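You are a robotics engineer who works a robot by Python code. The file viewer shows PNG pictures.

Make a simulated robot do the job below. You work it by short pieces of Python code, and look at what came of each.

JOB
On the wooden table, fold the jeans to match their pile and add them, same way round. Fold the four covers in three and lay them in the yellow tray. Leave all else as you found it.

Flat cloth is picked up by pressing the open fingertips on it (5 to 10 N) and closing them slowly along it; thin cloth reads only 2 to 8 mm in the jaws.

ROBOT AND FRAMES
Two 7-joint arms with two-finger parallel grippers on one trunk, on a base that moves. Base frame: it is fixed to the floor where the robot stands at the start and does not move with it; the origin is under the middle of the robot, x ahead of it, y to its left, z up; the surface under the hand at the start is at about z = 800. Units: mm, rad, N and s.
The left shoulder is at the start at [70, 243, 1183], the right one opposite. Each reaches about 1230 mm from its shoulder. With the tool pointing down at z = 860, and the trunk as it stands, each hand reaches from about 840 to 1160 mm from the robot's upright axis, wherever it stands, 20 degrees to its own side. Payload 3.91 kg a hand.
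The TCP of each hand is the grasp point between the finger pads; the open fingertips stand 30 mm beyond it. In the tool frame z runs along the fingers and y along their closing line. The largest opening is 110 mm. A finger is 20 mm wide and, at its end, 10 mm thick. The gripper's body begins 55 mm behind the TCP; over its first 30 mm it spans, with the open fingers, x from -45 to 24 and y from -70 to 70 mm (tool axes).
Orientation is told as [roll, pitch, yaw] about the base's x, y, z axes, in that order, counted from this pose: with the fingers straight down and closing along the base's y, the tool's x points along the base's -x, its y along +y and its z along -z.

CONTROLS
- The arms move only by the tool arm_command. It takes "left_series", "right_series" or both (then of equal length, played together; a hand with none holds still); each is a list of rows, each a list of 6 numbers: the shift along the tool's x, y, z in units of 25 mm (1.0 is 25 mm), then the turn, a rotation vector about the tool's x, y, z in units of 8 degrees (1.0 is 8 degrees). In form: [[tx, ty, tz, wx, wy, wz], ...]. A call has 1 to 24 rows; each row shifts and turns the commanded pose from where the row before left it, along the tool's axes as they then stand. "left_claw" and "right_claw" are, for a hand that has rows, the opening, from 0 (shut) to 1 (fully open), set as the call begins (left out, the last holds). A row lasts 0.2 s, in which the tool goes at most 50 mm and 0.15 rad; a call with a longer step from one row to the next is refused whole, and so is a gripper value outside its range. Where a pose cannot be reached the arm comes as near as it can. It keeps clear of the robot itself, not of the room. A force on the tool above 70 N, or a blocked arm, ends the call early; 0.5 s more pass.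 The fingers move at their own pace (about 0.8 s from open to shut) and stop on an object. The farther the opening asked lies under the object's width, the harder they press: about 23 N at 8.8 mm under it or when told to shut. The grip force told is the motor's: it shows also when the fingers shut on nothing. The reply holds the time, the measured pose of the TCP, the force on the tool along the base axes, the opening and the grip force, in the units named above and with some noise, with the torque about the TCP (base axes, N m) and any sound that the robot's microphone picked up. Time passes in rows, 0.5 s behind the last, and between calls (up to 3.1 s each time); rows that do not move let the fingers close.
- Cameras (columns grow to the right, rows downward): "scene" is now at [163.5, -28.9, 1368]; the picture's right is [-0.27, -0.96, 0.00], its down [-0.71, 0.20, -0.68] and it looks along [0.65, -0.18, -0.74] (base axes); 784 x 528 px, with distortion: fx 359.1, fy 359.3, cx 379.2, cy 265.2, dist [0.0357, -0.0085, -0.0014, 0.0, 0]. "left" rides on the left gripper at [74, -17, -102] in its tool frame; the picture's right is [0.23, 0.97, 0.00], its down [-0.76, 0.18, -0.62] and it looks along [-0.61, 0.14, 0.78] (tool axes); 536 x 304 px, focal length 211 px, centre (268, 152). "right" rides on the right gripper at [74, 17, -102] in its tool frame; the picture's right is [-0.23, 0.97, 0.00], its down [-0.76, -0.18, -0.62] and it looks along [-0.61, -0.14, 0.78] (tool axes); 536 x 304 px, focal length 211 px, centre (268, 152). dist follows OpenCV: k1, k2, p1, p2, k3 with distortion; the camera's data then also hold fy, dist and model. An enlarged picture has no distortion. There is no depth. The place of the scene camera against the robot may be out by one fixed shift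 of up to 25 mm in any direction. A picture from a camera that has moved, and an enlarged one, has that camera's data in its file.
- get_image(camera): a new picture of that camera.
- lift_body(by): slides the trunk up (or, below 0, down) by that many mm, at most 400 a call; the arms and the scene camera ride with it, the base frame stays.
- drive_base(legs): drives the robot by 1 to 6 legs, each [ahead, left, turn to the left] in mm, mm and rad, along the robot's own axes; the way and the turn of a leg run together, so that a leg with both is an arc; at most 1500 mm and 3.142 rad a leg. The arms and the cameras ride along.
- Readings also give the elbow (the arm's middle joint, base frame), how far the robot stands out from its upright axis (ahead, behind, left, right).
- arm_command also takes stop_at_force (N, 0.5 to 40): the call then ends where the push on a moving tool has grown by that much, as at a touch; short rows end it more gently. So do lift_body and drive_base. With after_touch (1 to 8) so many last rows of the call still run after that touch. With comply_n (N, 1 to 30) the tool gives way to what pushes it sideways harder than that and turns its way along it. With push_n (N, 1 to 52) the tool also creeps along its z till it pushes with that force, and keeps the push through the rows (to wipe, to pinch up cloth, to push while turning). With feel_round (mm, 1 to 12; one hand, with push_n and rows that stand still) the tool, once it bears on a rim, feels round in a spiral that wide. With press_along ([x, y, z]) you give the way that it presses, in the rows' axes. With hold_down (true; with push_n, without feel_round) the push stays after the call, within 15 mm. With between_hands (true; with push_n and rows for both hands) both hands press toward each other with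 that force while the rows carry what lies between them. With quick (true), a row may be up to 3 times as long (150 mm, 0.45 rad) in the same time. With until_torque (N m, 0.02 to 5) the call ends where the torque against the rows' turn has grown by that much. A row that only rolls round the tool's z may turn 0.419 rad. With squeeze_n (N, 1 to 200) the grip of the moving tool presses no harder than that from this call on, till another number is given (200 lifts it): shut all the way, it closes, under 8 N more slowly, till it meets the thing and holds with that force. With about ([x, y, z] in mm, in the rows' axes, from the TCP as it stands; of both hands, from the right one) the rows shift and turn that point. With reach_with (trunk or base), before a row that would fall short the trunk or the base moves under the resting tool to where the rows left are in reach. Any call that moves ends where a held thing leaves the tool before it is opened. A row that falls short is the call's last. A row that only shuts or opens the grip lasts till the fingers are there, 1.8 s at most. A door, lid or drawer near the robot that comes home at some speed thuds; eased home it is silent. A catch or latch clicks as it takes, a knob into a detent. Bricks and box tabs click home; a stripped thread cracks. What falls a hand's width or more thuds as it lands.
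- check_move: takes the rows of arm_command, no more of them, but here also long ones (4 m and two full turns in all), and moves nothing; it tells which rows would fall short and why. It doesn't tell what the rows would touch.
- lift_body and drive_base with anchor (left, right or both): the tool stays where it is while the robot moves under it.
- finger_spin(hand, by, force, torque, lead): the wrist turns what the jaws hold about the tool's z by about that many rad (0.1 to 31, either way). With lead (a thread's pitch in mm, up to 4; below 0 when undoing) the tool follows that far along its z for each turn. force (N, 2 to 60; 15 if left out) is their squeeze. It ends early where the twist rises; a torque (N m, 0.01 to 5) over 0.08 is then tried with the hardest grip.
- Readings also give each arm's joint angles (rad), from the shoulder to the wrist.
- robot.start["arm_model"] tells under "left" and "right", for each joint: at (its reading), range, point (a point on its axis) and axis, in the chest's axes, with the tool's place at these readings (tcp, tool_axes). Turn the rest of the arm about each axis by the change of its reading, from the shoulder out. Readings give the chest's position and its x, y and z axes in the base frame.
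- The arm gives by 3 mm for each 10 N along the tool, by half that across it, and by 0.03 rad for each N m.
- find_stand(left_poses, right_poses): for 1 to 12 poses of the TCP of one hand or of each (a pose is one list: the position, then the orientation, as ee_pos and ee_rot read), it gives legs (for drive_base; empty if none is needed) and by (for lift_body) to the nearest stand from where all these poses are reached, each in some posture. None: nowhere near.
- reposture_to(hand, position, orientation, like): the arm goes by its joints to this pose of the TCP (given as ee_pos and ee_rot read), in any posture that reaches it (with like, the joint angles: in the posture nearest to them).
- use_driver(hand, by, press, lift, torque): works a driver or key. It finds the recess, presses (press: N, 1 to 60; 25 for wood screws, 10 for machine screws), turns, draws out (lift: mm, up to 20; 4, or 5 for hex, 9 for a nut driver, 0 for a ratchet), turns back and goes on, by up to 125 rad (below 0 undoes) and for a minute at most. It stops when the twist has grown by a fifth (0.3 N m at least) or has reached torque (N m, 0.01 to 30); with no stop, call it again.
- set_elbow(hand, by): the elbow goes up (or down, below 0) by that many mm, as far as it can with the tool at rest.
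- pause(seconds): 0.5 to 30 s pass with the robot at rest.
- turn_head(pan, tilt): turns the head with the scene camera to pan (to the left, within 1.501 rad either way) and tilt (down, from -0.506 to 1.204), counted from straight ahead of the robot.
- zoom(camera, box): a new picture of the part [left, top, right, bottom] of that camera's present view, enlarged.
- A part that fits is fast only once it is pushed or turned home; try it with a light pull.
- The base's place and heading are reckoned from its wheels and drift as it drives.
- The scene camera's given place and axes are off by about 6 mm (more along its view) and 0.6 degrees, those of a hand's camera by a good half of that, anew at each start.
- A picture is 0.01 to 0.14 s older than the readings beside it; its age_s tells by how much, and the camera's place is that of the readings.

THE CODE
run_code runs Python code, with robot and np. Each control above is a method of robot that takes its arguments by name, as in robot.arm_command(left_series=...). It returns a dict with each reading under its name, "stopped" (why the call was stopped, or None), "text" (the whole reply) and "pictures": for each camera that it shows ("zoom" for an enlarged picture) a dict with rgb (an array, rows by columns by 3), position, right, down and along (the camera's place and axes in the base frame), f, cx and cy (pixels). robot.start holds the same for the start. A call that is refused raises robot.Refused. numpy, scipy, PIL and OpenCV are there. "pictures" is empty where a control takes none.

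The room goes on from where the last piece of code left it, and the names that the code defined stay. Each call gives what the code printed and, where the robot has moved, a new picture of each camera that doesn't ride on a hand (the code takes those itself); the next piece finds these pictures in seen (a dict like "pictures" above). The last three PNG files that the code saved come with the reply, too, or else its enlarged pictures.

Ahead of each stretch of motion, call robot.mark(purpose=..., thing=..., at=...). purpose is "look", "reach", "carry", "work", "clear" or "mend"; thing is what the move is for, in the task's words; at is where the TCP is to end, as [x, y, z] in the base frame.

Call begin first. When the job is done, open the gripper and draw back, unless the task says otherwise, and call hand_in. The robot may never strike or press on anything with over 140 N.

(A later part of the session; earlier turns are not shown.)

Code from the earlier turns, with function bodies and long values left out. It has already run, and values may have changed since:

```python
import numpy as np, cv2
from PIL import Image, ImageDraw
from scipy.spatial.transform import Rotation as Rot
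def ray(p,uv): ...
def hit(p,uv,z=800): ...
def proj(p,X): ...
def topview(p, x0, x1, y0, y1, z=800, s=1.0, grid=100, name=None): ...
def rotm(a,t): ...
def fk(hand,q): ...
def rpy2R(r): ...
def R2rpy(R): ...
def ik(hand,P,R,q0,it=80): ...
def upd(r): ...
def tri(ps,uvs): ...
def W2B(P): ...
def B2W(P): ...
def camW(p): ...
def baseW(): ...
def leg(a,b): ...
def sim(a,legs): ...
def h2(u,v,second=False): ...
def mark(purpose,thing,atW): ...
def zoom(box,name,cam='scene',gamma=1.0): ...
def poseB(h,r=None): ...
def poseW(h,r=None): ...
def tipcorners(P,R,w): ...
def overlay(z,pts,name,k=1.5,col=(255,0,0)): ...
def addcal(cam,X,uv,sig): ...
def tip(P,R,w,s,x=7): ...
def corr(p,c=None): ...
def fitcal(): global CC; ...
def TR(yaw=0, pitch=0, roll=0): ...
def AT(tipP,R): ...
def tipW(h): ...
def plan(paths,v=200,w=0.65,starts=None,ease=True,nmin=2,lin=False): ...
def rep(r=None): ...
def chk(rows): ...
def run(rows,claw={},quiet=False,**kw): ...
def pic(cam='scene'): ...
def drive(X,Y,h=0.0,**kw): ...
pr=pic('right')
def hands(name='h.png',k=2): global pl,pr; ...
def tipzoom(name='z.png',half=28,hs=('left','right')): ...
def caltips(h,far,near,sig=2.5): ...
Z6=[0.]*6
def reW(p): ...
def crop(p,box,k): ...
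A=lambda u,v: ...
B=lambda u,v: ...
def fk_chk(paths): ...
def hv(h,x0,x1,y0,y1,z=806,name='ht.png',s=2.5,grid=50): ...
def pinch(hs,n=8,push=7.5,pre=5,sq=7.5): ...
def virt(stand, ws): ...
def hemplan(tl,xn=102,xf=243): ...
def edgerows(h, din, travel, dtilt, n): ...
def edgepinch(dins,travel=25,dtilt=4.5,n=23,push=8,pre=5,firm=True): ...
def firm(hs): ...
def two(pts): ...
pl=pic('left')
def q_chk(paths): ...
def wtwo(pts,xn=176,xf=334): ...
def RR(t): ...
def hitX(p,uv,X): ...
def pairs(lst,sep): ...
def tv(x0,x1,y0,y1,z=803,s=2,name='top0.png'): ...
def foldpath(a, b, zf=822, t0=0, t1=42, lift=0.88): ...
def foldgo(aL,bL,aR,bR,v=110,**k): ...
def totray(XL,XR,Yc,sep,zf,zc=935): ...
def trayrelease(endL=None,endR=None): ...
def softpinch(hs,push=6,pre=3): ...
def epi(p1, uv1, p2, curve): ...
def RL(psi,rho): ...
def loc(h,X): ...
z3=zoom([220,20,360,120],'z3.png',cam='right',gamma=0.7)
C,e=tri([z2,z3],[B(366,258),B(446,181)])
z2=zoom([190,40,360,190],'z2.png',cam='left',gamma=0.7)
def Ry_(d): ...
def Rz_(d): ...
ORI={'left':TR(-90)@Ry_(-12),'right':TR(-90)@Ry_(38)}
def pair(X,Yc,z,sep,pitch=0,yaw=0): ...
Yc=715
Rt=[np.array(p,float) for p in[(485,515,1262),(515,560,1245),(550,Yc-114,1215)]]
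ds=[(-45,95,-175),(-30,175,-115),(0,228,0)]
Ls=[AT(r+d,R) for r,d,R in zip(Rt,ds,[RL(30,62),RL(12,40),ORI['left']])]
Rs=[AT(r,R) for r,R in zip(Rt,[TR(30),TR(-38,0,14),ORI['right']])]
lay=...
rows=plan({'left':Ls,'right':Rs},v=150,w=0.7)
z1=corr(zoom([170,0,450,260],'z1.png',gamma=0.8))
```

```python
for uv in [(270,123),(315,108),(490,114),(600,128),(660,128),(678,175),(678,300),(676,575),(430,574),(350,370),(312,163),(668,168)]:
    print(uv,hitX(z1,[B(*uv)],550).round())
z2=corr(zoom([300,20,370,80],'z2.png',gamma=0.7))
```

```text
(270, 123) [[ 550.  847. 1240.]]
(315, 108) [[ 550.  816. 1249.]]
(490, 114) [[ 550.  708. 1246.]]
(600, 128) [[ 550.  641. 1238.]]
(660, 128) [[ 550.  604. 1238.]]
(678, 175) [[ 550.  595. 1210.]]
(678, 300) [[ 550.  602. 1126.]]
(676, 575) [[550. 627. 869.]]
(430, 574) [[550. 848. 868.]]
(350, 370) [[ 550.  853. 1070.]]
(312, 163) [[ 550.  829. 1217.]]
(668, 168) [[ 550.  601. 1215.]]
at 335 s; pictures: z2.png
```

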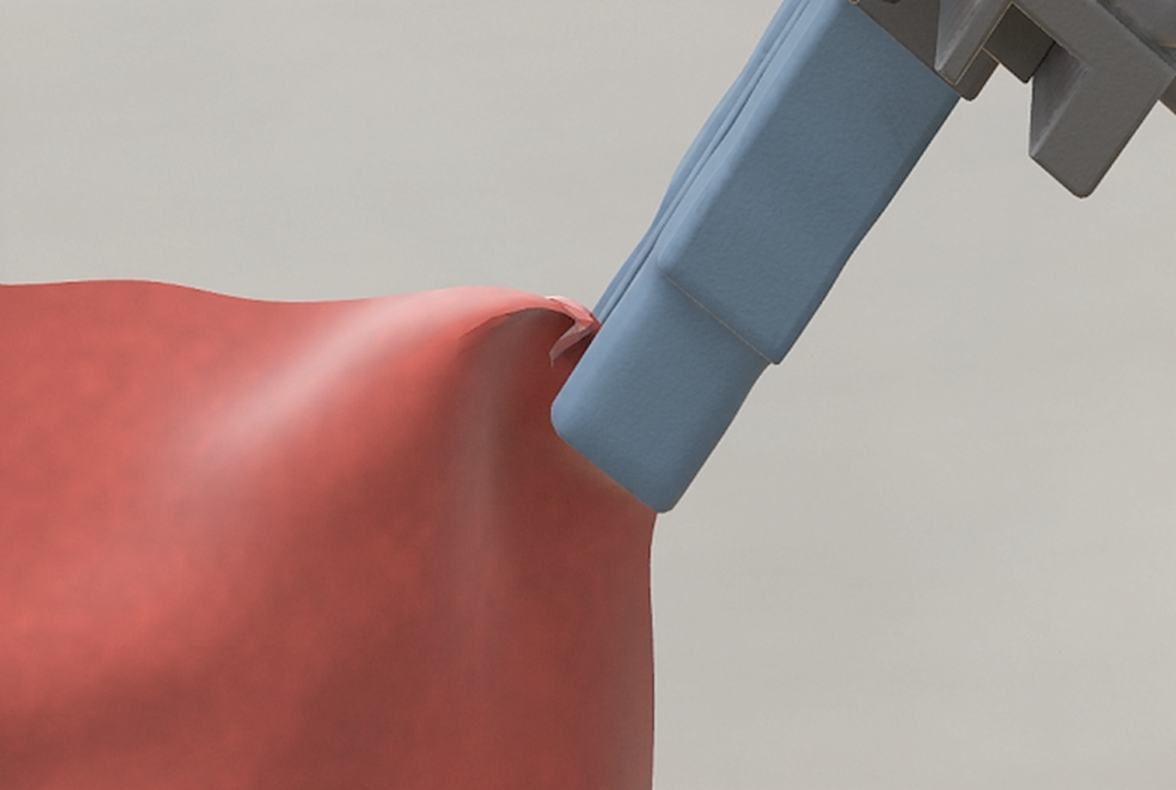

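```python
ORI={'left':TR(-90)@Ry_(-10),'right':TR(-90)@Ry_(22)}
lay=pairs([(550,Yc,1185),(505,Yc,1125,3),(390,Yc,1010,10),(260,Yc,905,18),(170,Yc,852,20)],241)
mark('work','red cover',lay['left'][-1][0])
rows=plan(lay,v=170)
if 'every row' in chk(rows): run(rows)
zz=tv(100,620,500,950,s=2)
hands()
```

```text
19 rows: every row is in reach
L tip [172.5 833.6 850.1] rpy [ 20.3  -9.7 -93.5] F [0.  0.  0.1] w 2.1 g 11.7 elb [-173. 1247. 1254.]
R tip [171.5 593.6 849.6] rpy [ 21.3  20.6 -82.1] F [0.1 0.5 0.2] w 2.9 g 11.6 elb [-92.  60. 924.]
t 339.2 stopped None ["left joints allow a turn about the tool's z of: [2.967, -4.887]", "right joints allow a turn about the tool's z of: [1.047, -6.283]"]
at 339 s; pictures: scene, top0.png, h.png
```

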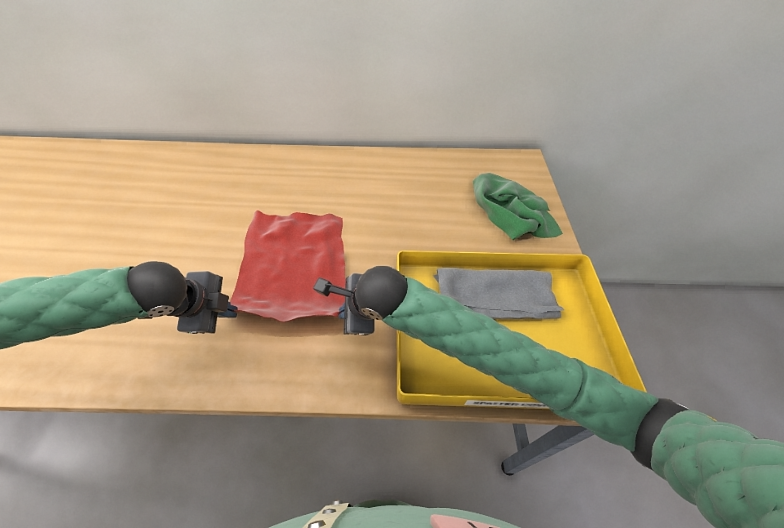

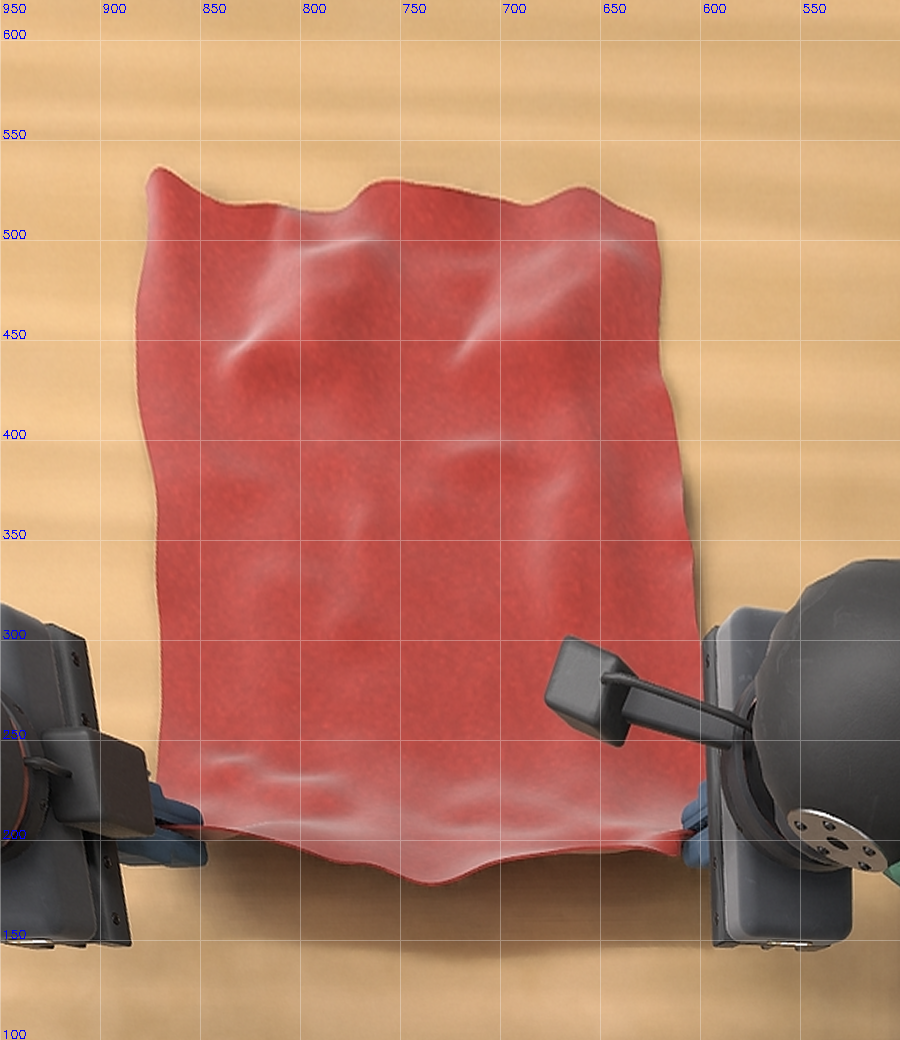

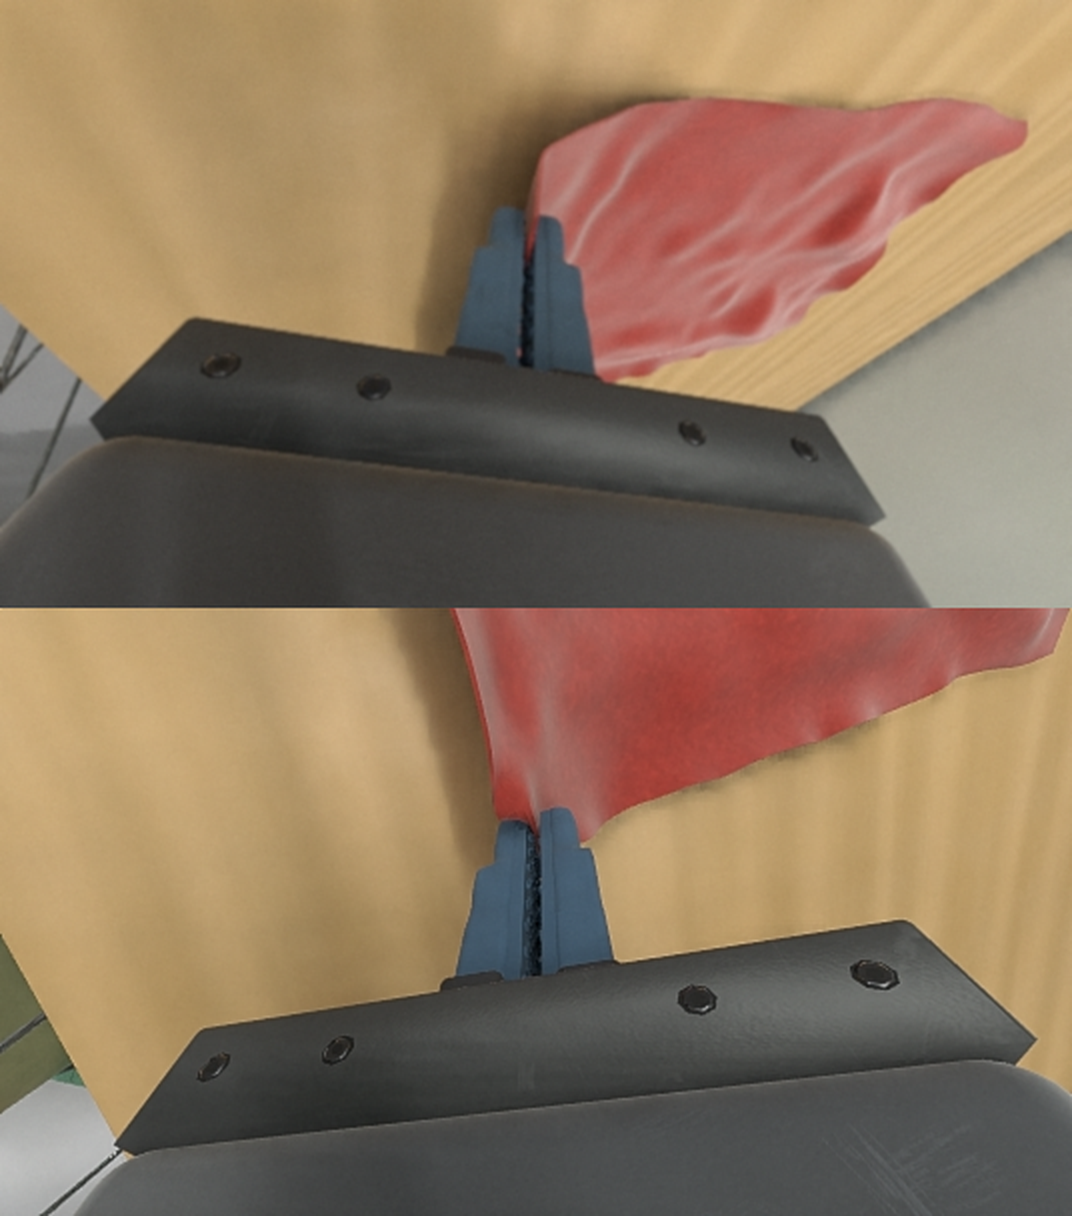

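```python
a=topview(pl,100,620,500,950,z=803,s=1.6,grid=50); b=topview(pr,100,620,500,950,z=803,s=1.6,grid=50)
Image.fromarray(np.hstack([a,b])).save('ht.png')
```

```text
at 339 s; pictures: ht.png
```

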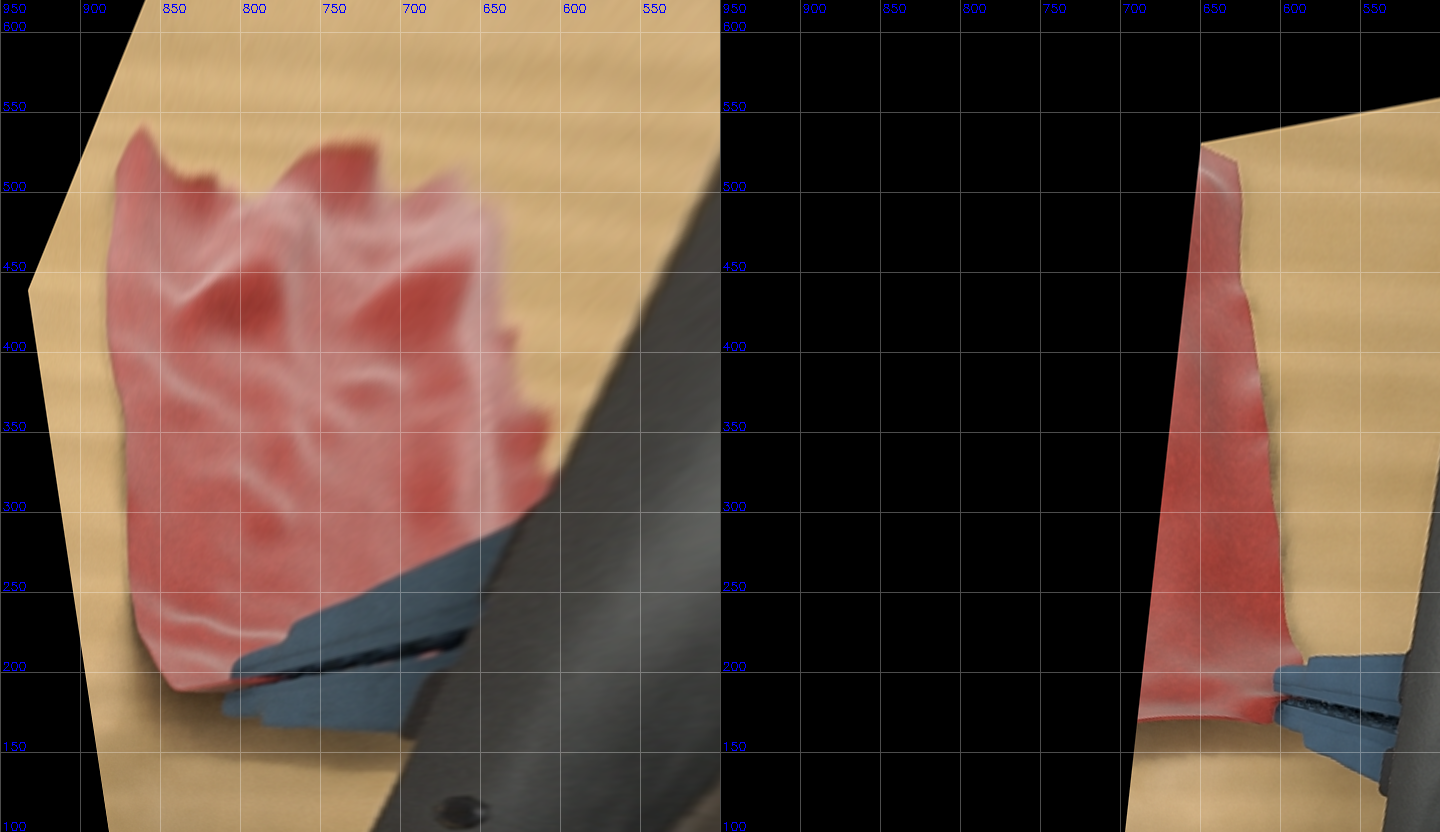

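```python
f=pairs([(212,719,877,12,0.5),(262,726,882,0,1),(307,733,860,-15,1.5),(341,737.5,818,-28,1.5)],242)
mark('work','red cover',f['left'][-1][0])
rows=plan(f,v=120)
if 'every row' in chk(rows): run(rows)
zz=tv(150,620,500,950,s=2)
a=topview(pic('left'),150,620,500,950,z=803,s=1.6,grid=50); b=topview(pic('right'),150,620,500,950,z=803,s=1.6,grid=50)
Image.fromarray(np.hstack([a,b])).save('ht.png')
```

```text
11 rows: every row is in reach
L tip [338.3 860.1 818.8] rpy [-28.   -8.7 -83.6] F [-0.7  0.1  0.1] w 2.1 g 12.2 elb [  17. 1128. 1190.]
R tip [343.5 616.3 819.7] rpy [-29.7  19.4 -99.2] F [0.1 0.6 0.3] w 2.9 g 11.2 elb [ 53. 205. 981.]
t 342.7 stopped None ["left joints allow a turn about the tool's z of: [1.92, -4.014]", "right joints allow a turn about the tool's z of: [0.524, -5.411]"]
at 343 s; pictures: scene, top0.png, ht.png
```

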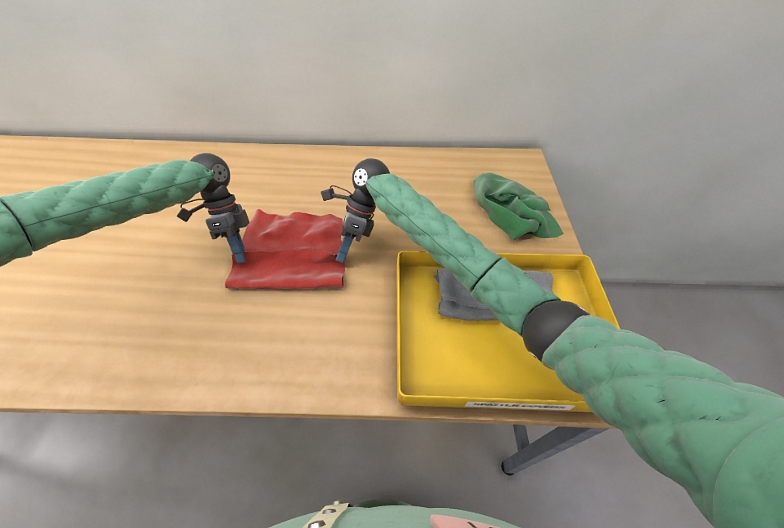

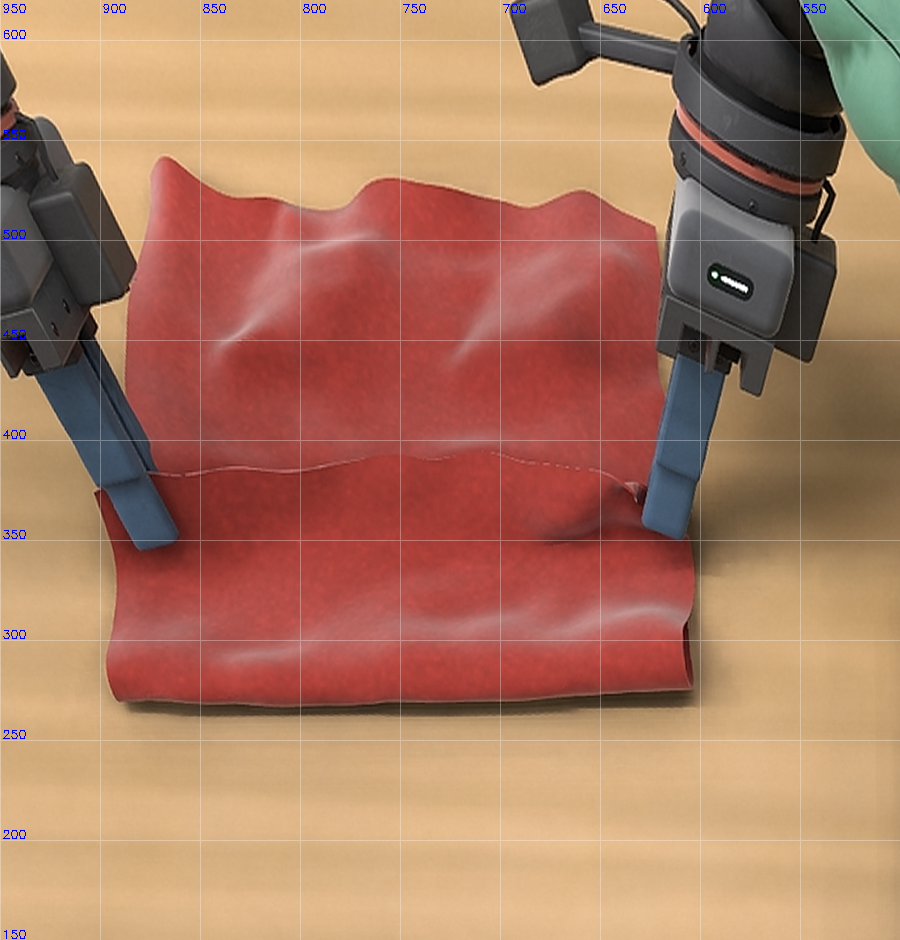

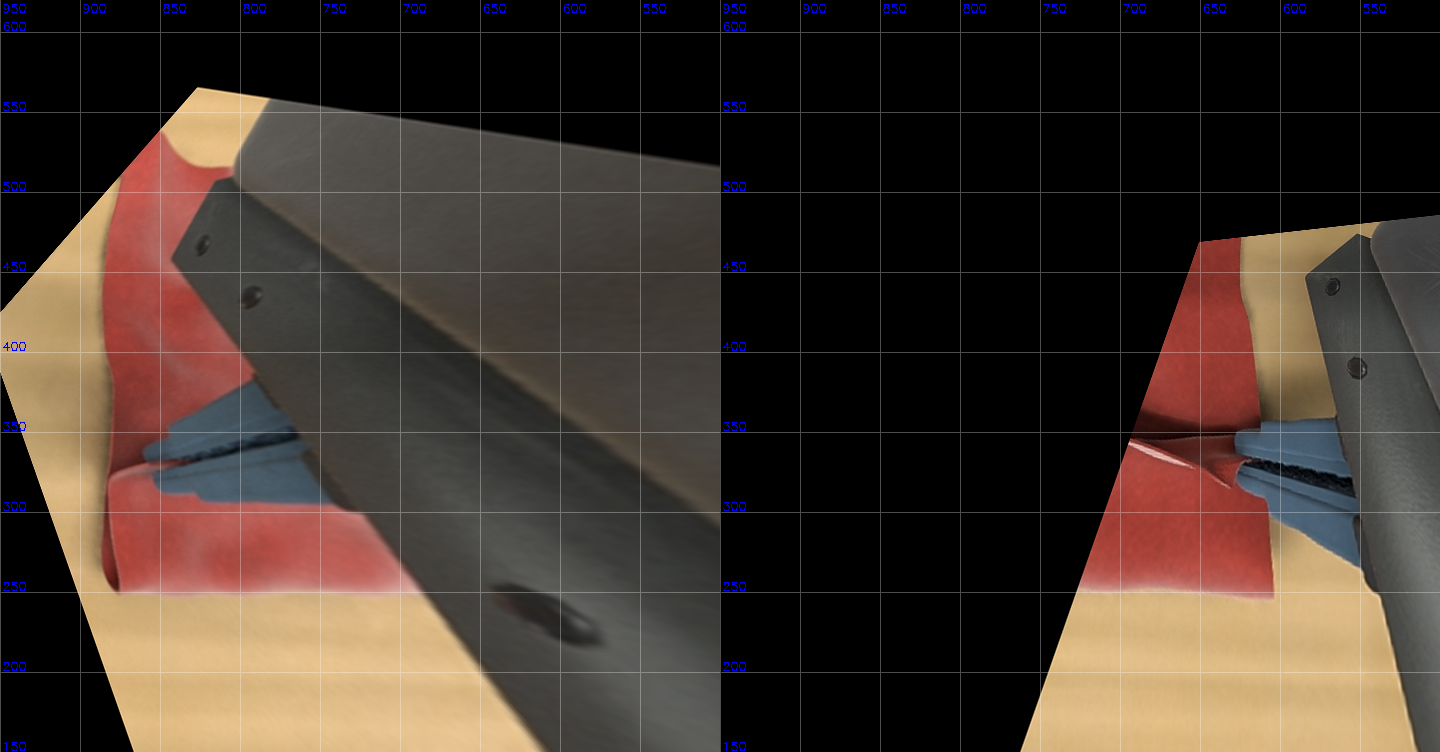

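```python
mark('clear','red cover',[495,862,880])
run({'left':[Z6],'right':[Z6]},claw={'left':.27,'right':.27},quiet=True)
l=tipW('left'); r_=tipW('right')
L=[AT(l+[28,6,22],Ry_(26)@ORI['left']),AT([420,866,872],TR(-90,-12)),AT([495,862,855],TR(-90))]
R_=[AT(r_+[28,-8,22],Ry_(26)@ORI['right']),AT([420,622,872],TR(-90,-12,8)),AT([495,640,855],TR(-90))]
mark('reach','red cover',L[-1][0])
rows=plan({'left':L,'right':R_},v=150)
if 'every row' in chk(rows): run(rows,claw={'left':.4,'right':.4})
zz=tv(150,620,500,950,s=2)
hands()
a=topview(pl,200,620,550,950,z=803,s=1.8,grid=50); b=topview(pr,200,620,550,950,z=803,s=1.8,grid=50)
Image.fromarray(np.hstack([a,b])).save('ht.png')
```

```text
8 rows: every row is in reach
L tip [494.6 861.7 855.6] rpy [ -0.1   0.  -90.1] F [-0.3  0.3  0. ] w 44.1 g 0.1 elb [  63. 1099. 1216.]
R tip [495.  638.9 855.6] rpy [  0.3   0.1 -90. ] F [-0.2  0.1  0.1] w 43.8 g 0.0 elb [ 144.  266. 1081.]
t 346.4 stopped None ["left joints allow a turn about the tool's z of: [1.92, -4.014]", "right joints allow a turn about the tool's z of: [0.873, -5.585]"]
at 346 s; pictures: scene, top0.png, h.png, ht.png
```

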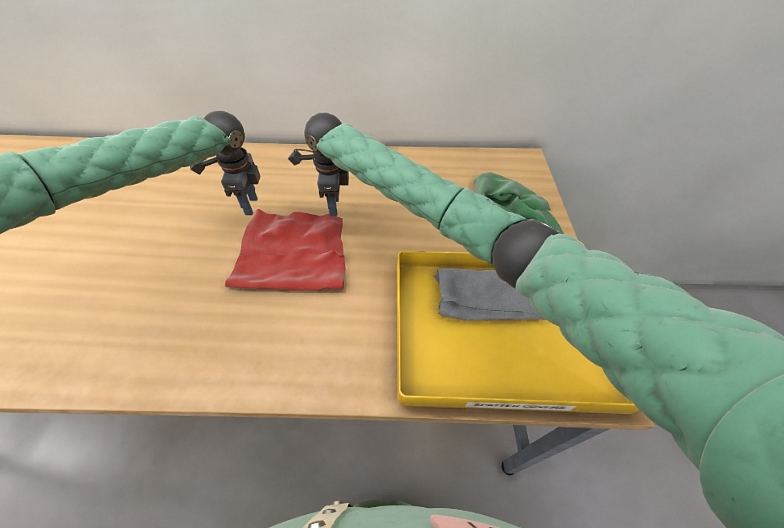

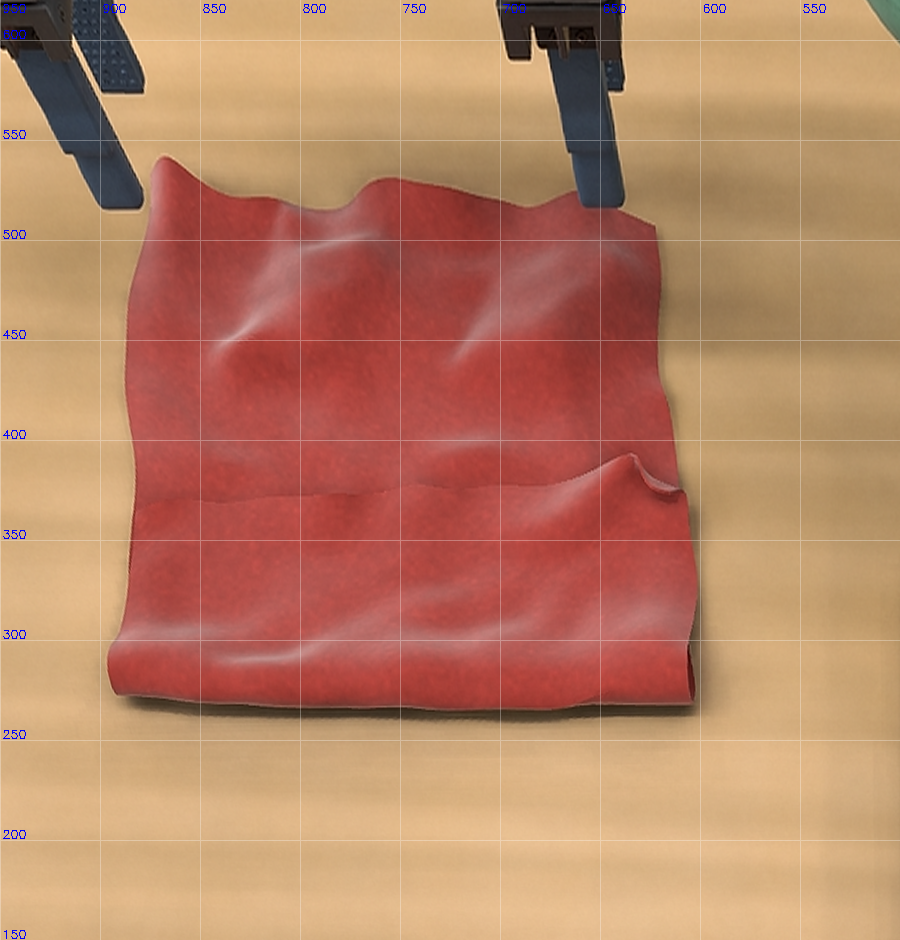

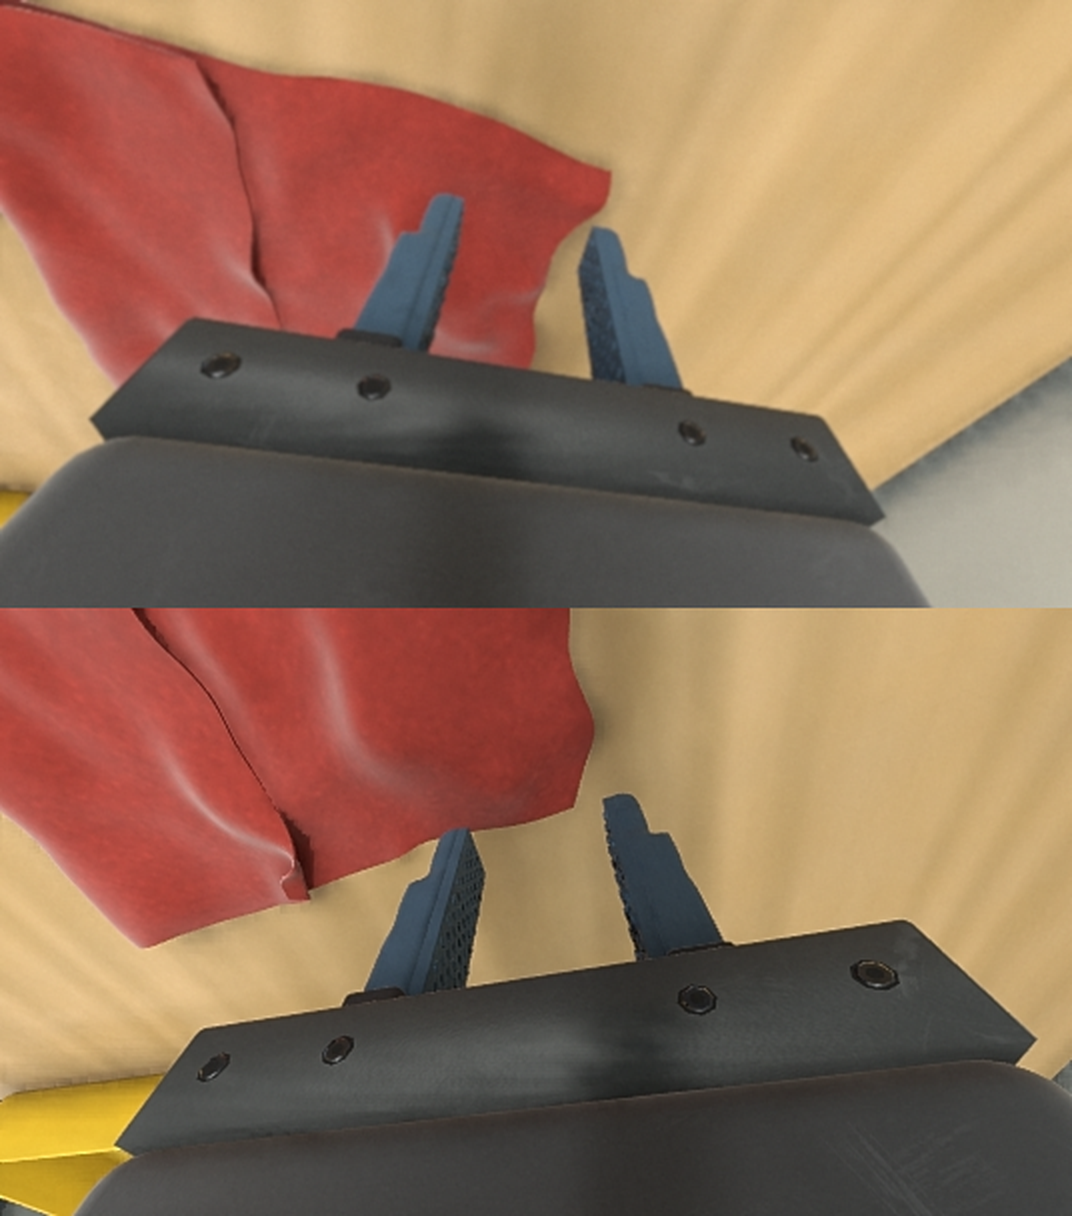

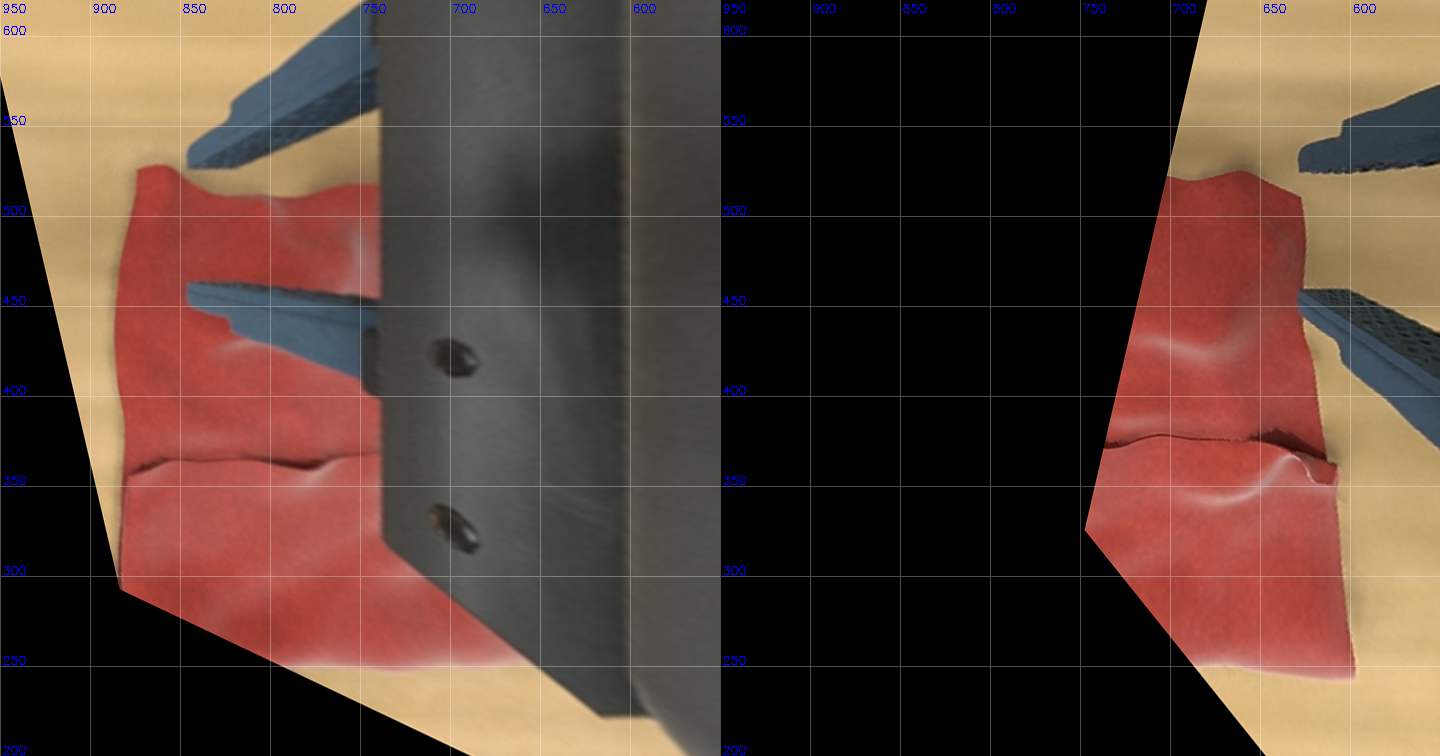

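```python
gl=AT([512,858,805],TR(-90)); gr=AT([507,643,805],TR(-90))
mark('reach','red cover',gl[0])
rows=plan({'left':[AT([514,858,832],TR(-90)),gl],'right':[AT([508,643,832],TR(-90)),gr]},v=90)
run(rows,claw={'left':.33,'right':.33},quiet=True)
edgepinch({'left':[-1,0,0],'right':[-1,0,0]},travel=15,dtilt=0,n=15,push=6,pre=3,firm=False)
run({'left':[Z6],'right':[Z6]},claw={'left':0,'right':0},squeeze_n=12)
hands()
z1=corr(zoom([220,170,370,300],'z1.png',gamma=0.8))
```

```text
pressed [(array([512.6, 857.9, 801.9]), [0.7, 0.1, 5.9], [0.08, -0.02, -0.01]), (array([507.2, 643.5, 801.4]), [-0.4, 0.3, 7.1], [0.22, 0.07, 0.03])]
soft 354.4 [(array([499.1, 857.8, 802.2]), 0.0, 1.2), (array([493.2, 642.4, 801.5]), 3.6, 7.8)]
L tip [499.1 857.8 802.1] rpy [  0.    0.  -89.8] F [ 1.6 -0.1  7.3] w 0.0 g 1.1 elb [  68. 1078. 1188.]
R tip [493.2 642.5 801.5] rpy [  0.   -0.1 -90.4] F [ 1.5 -0.6  5.9] w 3.4 g 11.3 elb [ 131.  286. 1065.]
t 355.0 stopped None ['left_mean force: [-0.51, -1.51, 7.29]', 'right_mean force: [-0.34, -1.53, 6.01]', "left joints allow a turn about the tool's z of: [1.92, -4.189]", "right joints allow a turn about the tool's z of: [0.873, -5.411]"]
at 355 s; pictures: scene, h.png, z1.png
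```

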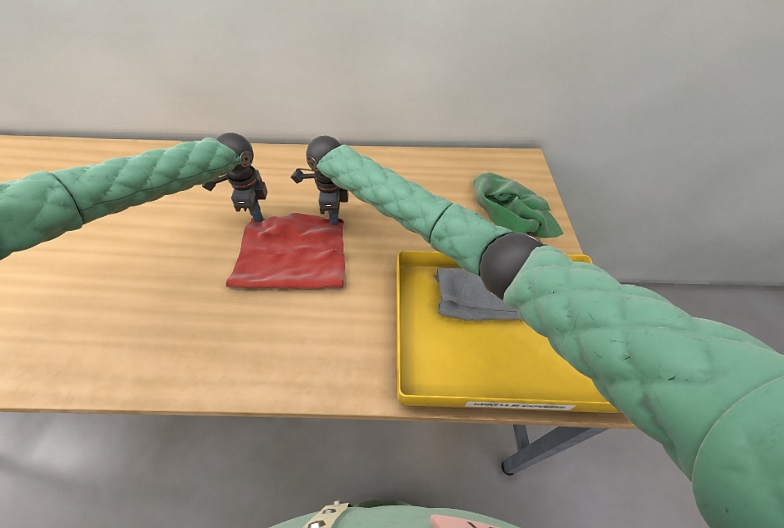

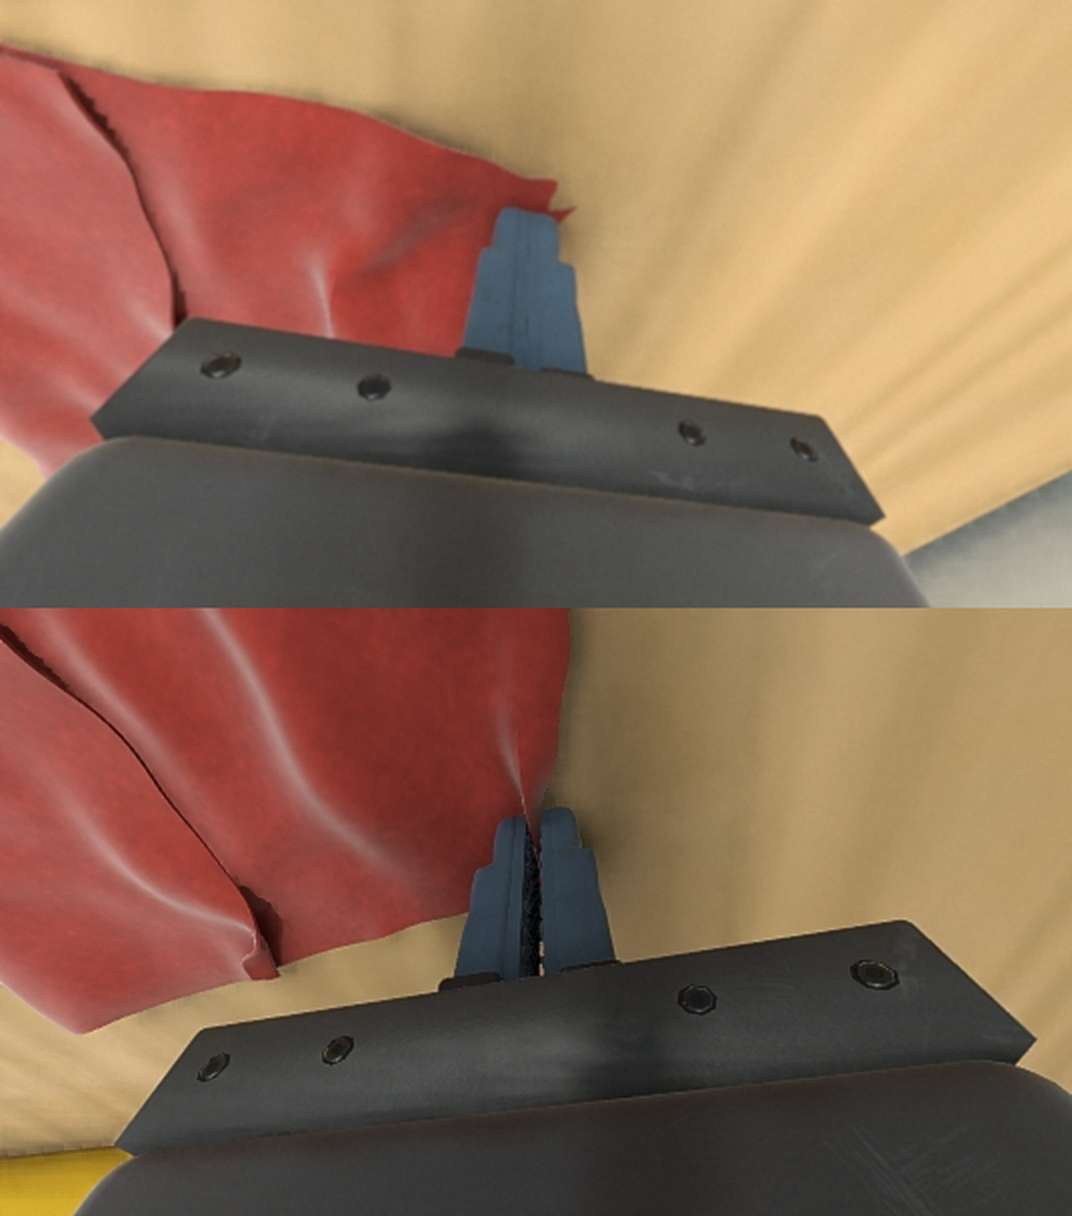

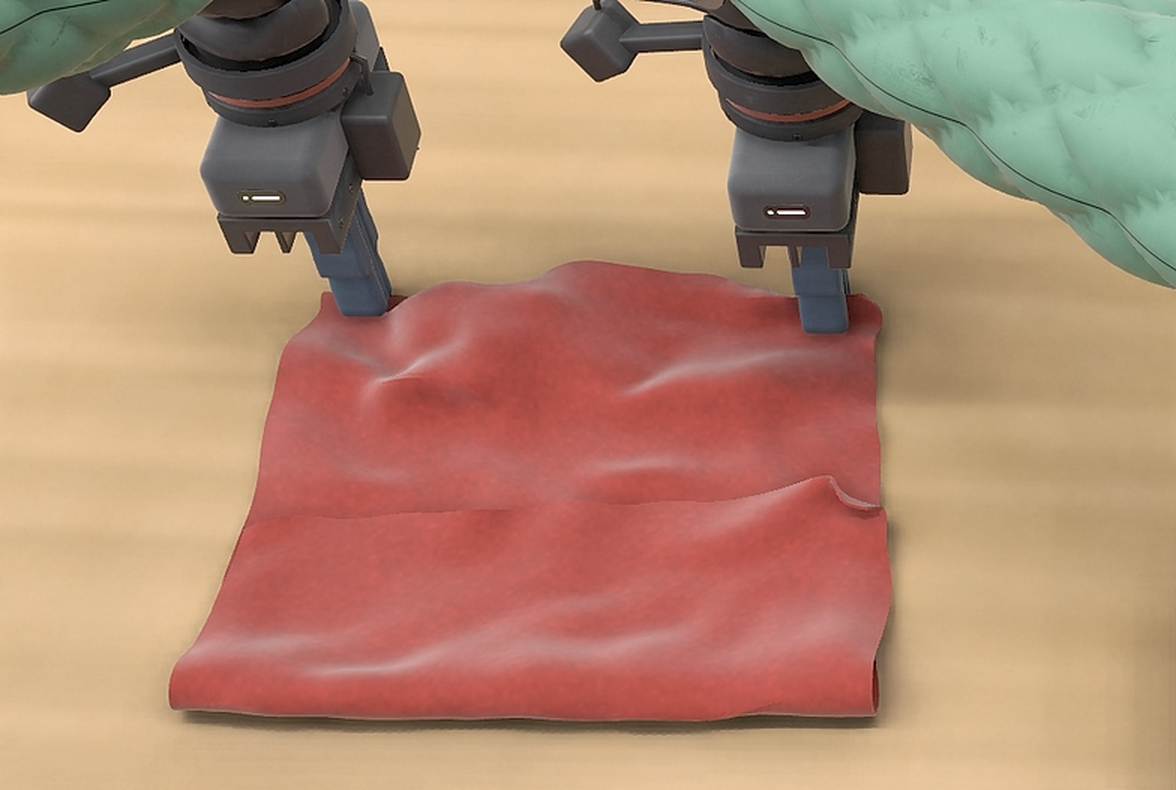

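```python
mark('mend','red cover',AT([505,860,835],TR(-90))[0])
rows=plan({'left':[AT([499,858,818],TR(-90)),AT([505,860,835],TR(-90))]},v=70)
run({'left':rows['left'][:2]},quiet=True); run({'left':rows['left'][2:]+[Z6]},claw={'left':.42})
pl=hv('left',400,600,780,940,z=803,s=4,grid=25)
z1=corr(zoom([220,170,370,300],'z1.png',gamma=0.8))
```

```text
L tip [497.4 859.1 816.7] rpy [ -0.2   0.  -90.3] F [-0.4  0.1  0.3] w 0.0 g 0.2 elb [  66. 1085. 1194.]
R tip [492.9 642.4 801.8] rpy [  0.    0.  -90.4] F [0.4 0.2 0.5] w 3.4 g 11.0 elb [ 131.  283. 1064.]
t 356.3 stopped stopped in row 2 (left hand): the held thing left the tool; the commanded pose is now the measured one ["left joints allow a turn about the tool's z of: [1.92, -5.061]", 'stopped in row 2 (left hand): the held thing left the tool; the commanded pose is now the measured one']
L tip [502.5 861.  832.1] rpy [ -0.2  -0.2 -90.3] F [-0.1  0.1  0.2] w 45.4 g 0.1 elb [  67. 1086. 1200.]
R tip [492.5 642.3 801.8] rpy [  0.    0.  -90.3] F [0.3 0.4 0.7] w 3.4 g 11.0 elb [ 131.  283. 1064.]
t 357.1 stopped None ["left joints allow a turn about the tool's z of: [1.92, -4.189]"]
at 357 s; pictures: scene, ht.png, z1.png
```

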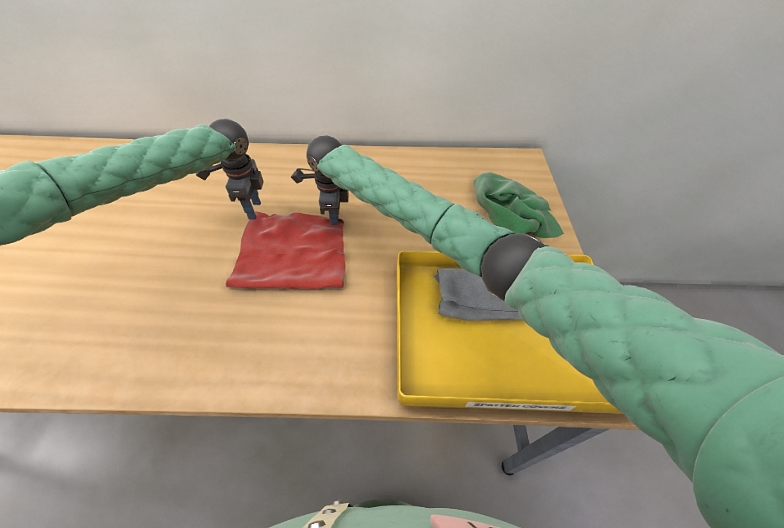

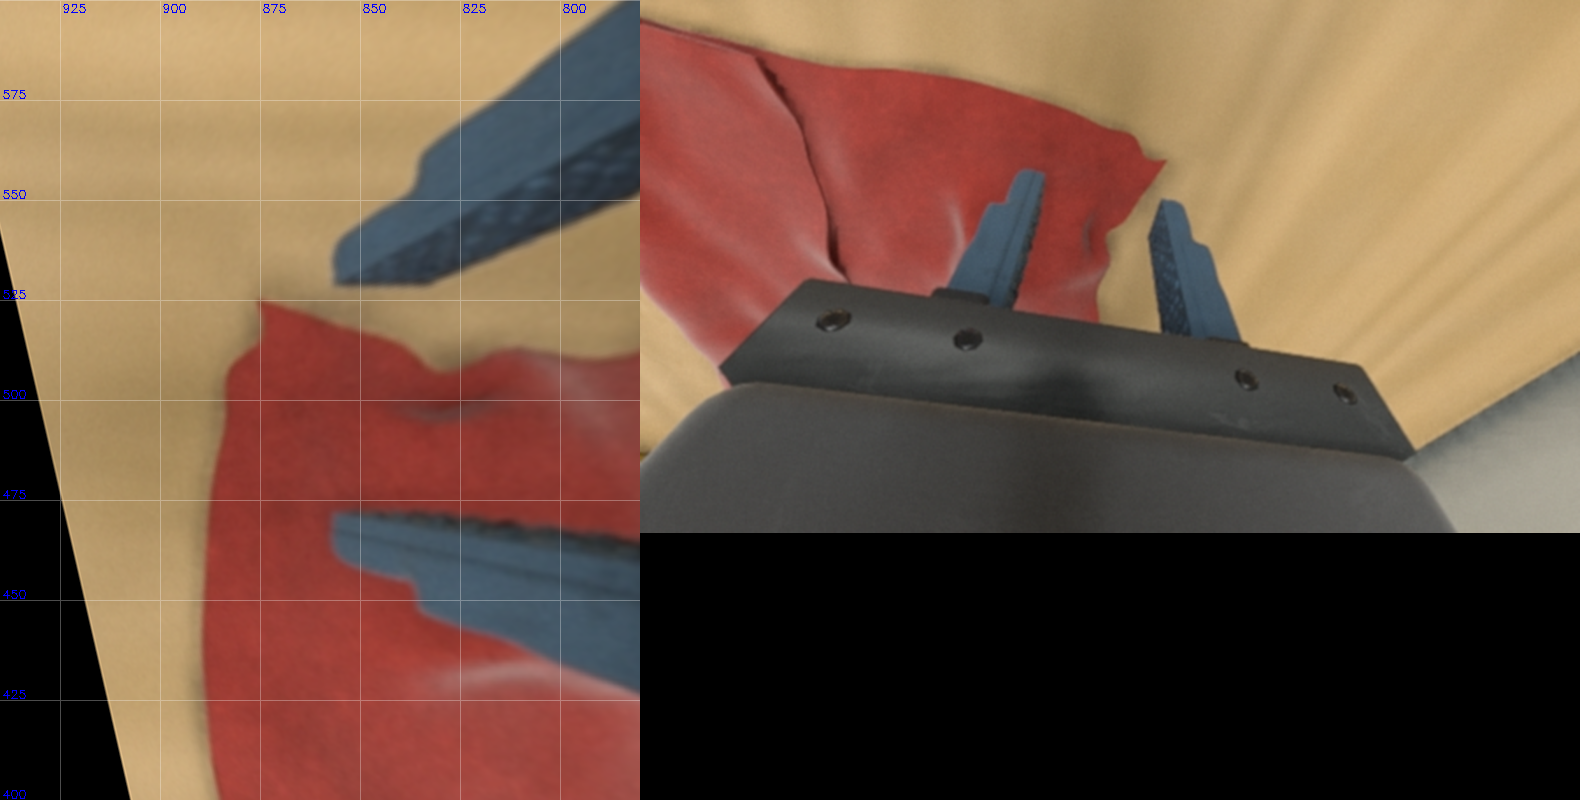

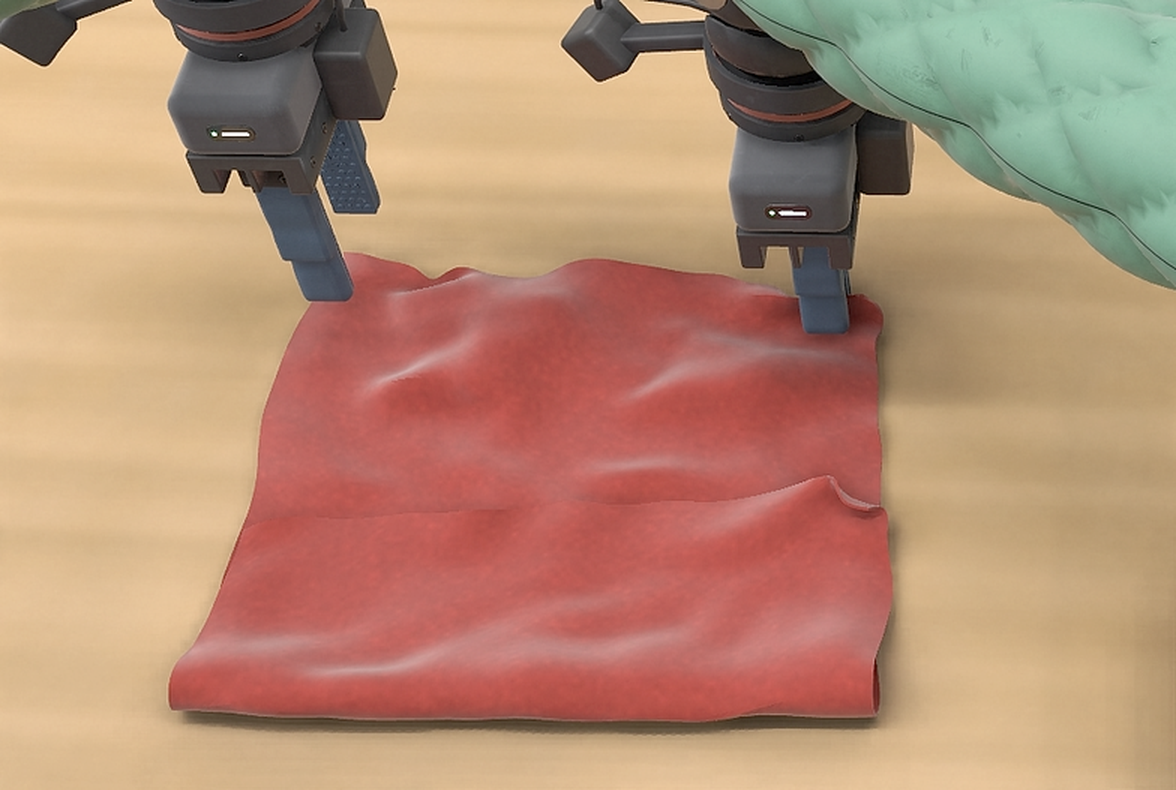

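```python
gl=AT([510,864,805],TR(-90))
mark('mend','red cover',gl[0])
rows=plan({'left':[AT([511,864,822],TR(-90)),gl]},v=70)
run(rows,quiet=True)
edgepinch({'left':[-1,0,0]},travel=18,dtilt=0,n=18,push=7,pre=3,firm=False)
run({'left':[Z6]},claw={'left':0},squeeze_n=12)
pl=hv('left',400,600,780,940,z=803,s=4,grid=25)
```

```text
pressed [(array([510.2, 863.6, 801.8]), [1.1, 0.9, 8.2], [0.22, -0.08, -0.01])]
soft 365.8 [(array([492.8, 863.6, 802.1]), 9.4, 10.5)]
L tip [492.5 863.5 802.1] rpy [  0.1   0.2 -90.1] F [1.6 0.5 7. ] w 9.2 g 11.3 elb [  61. 1085. 1185.]
R tip [492.3 642.4 801.8] rpy [  0.    0.  -90.4] F [0.4 0.1 0.6] w 3.4 g 11.0 elb [ 131.  283. 1064.]
t 366.5 stopped None ['left_mean force: [0.12, -1.56, 7.0]', 'right_mean force: [0.11, -0.23, 0.73]', "left joints allow a turn about the tool's z of: [1.92, -4.189]"]
at 367 s; pictures: scene, ht.png
```

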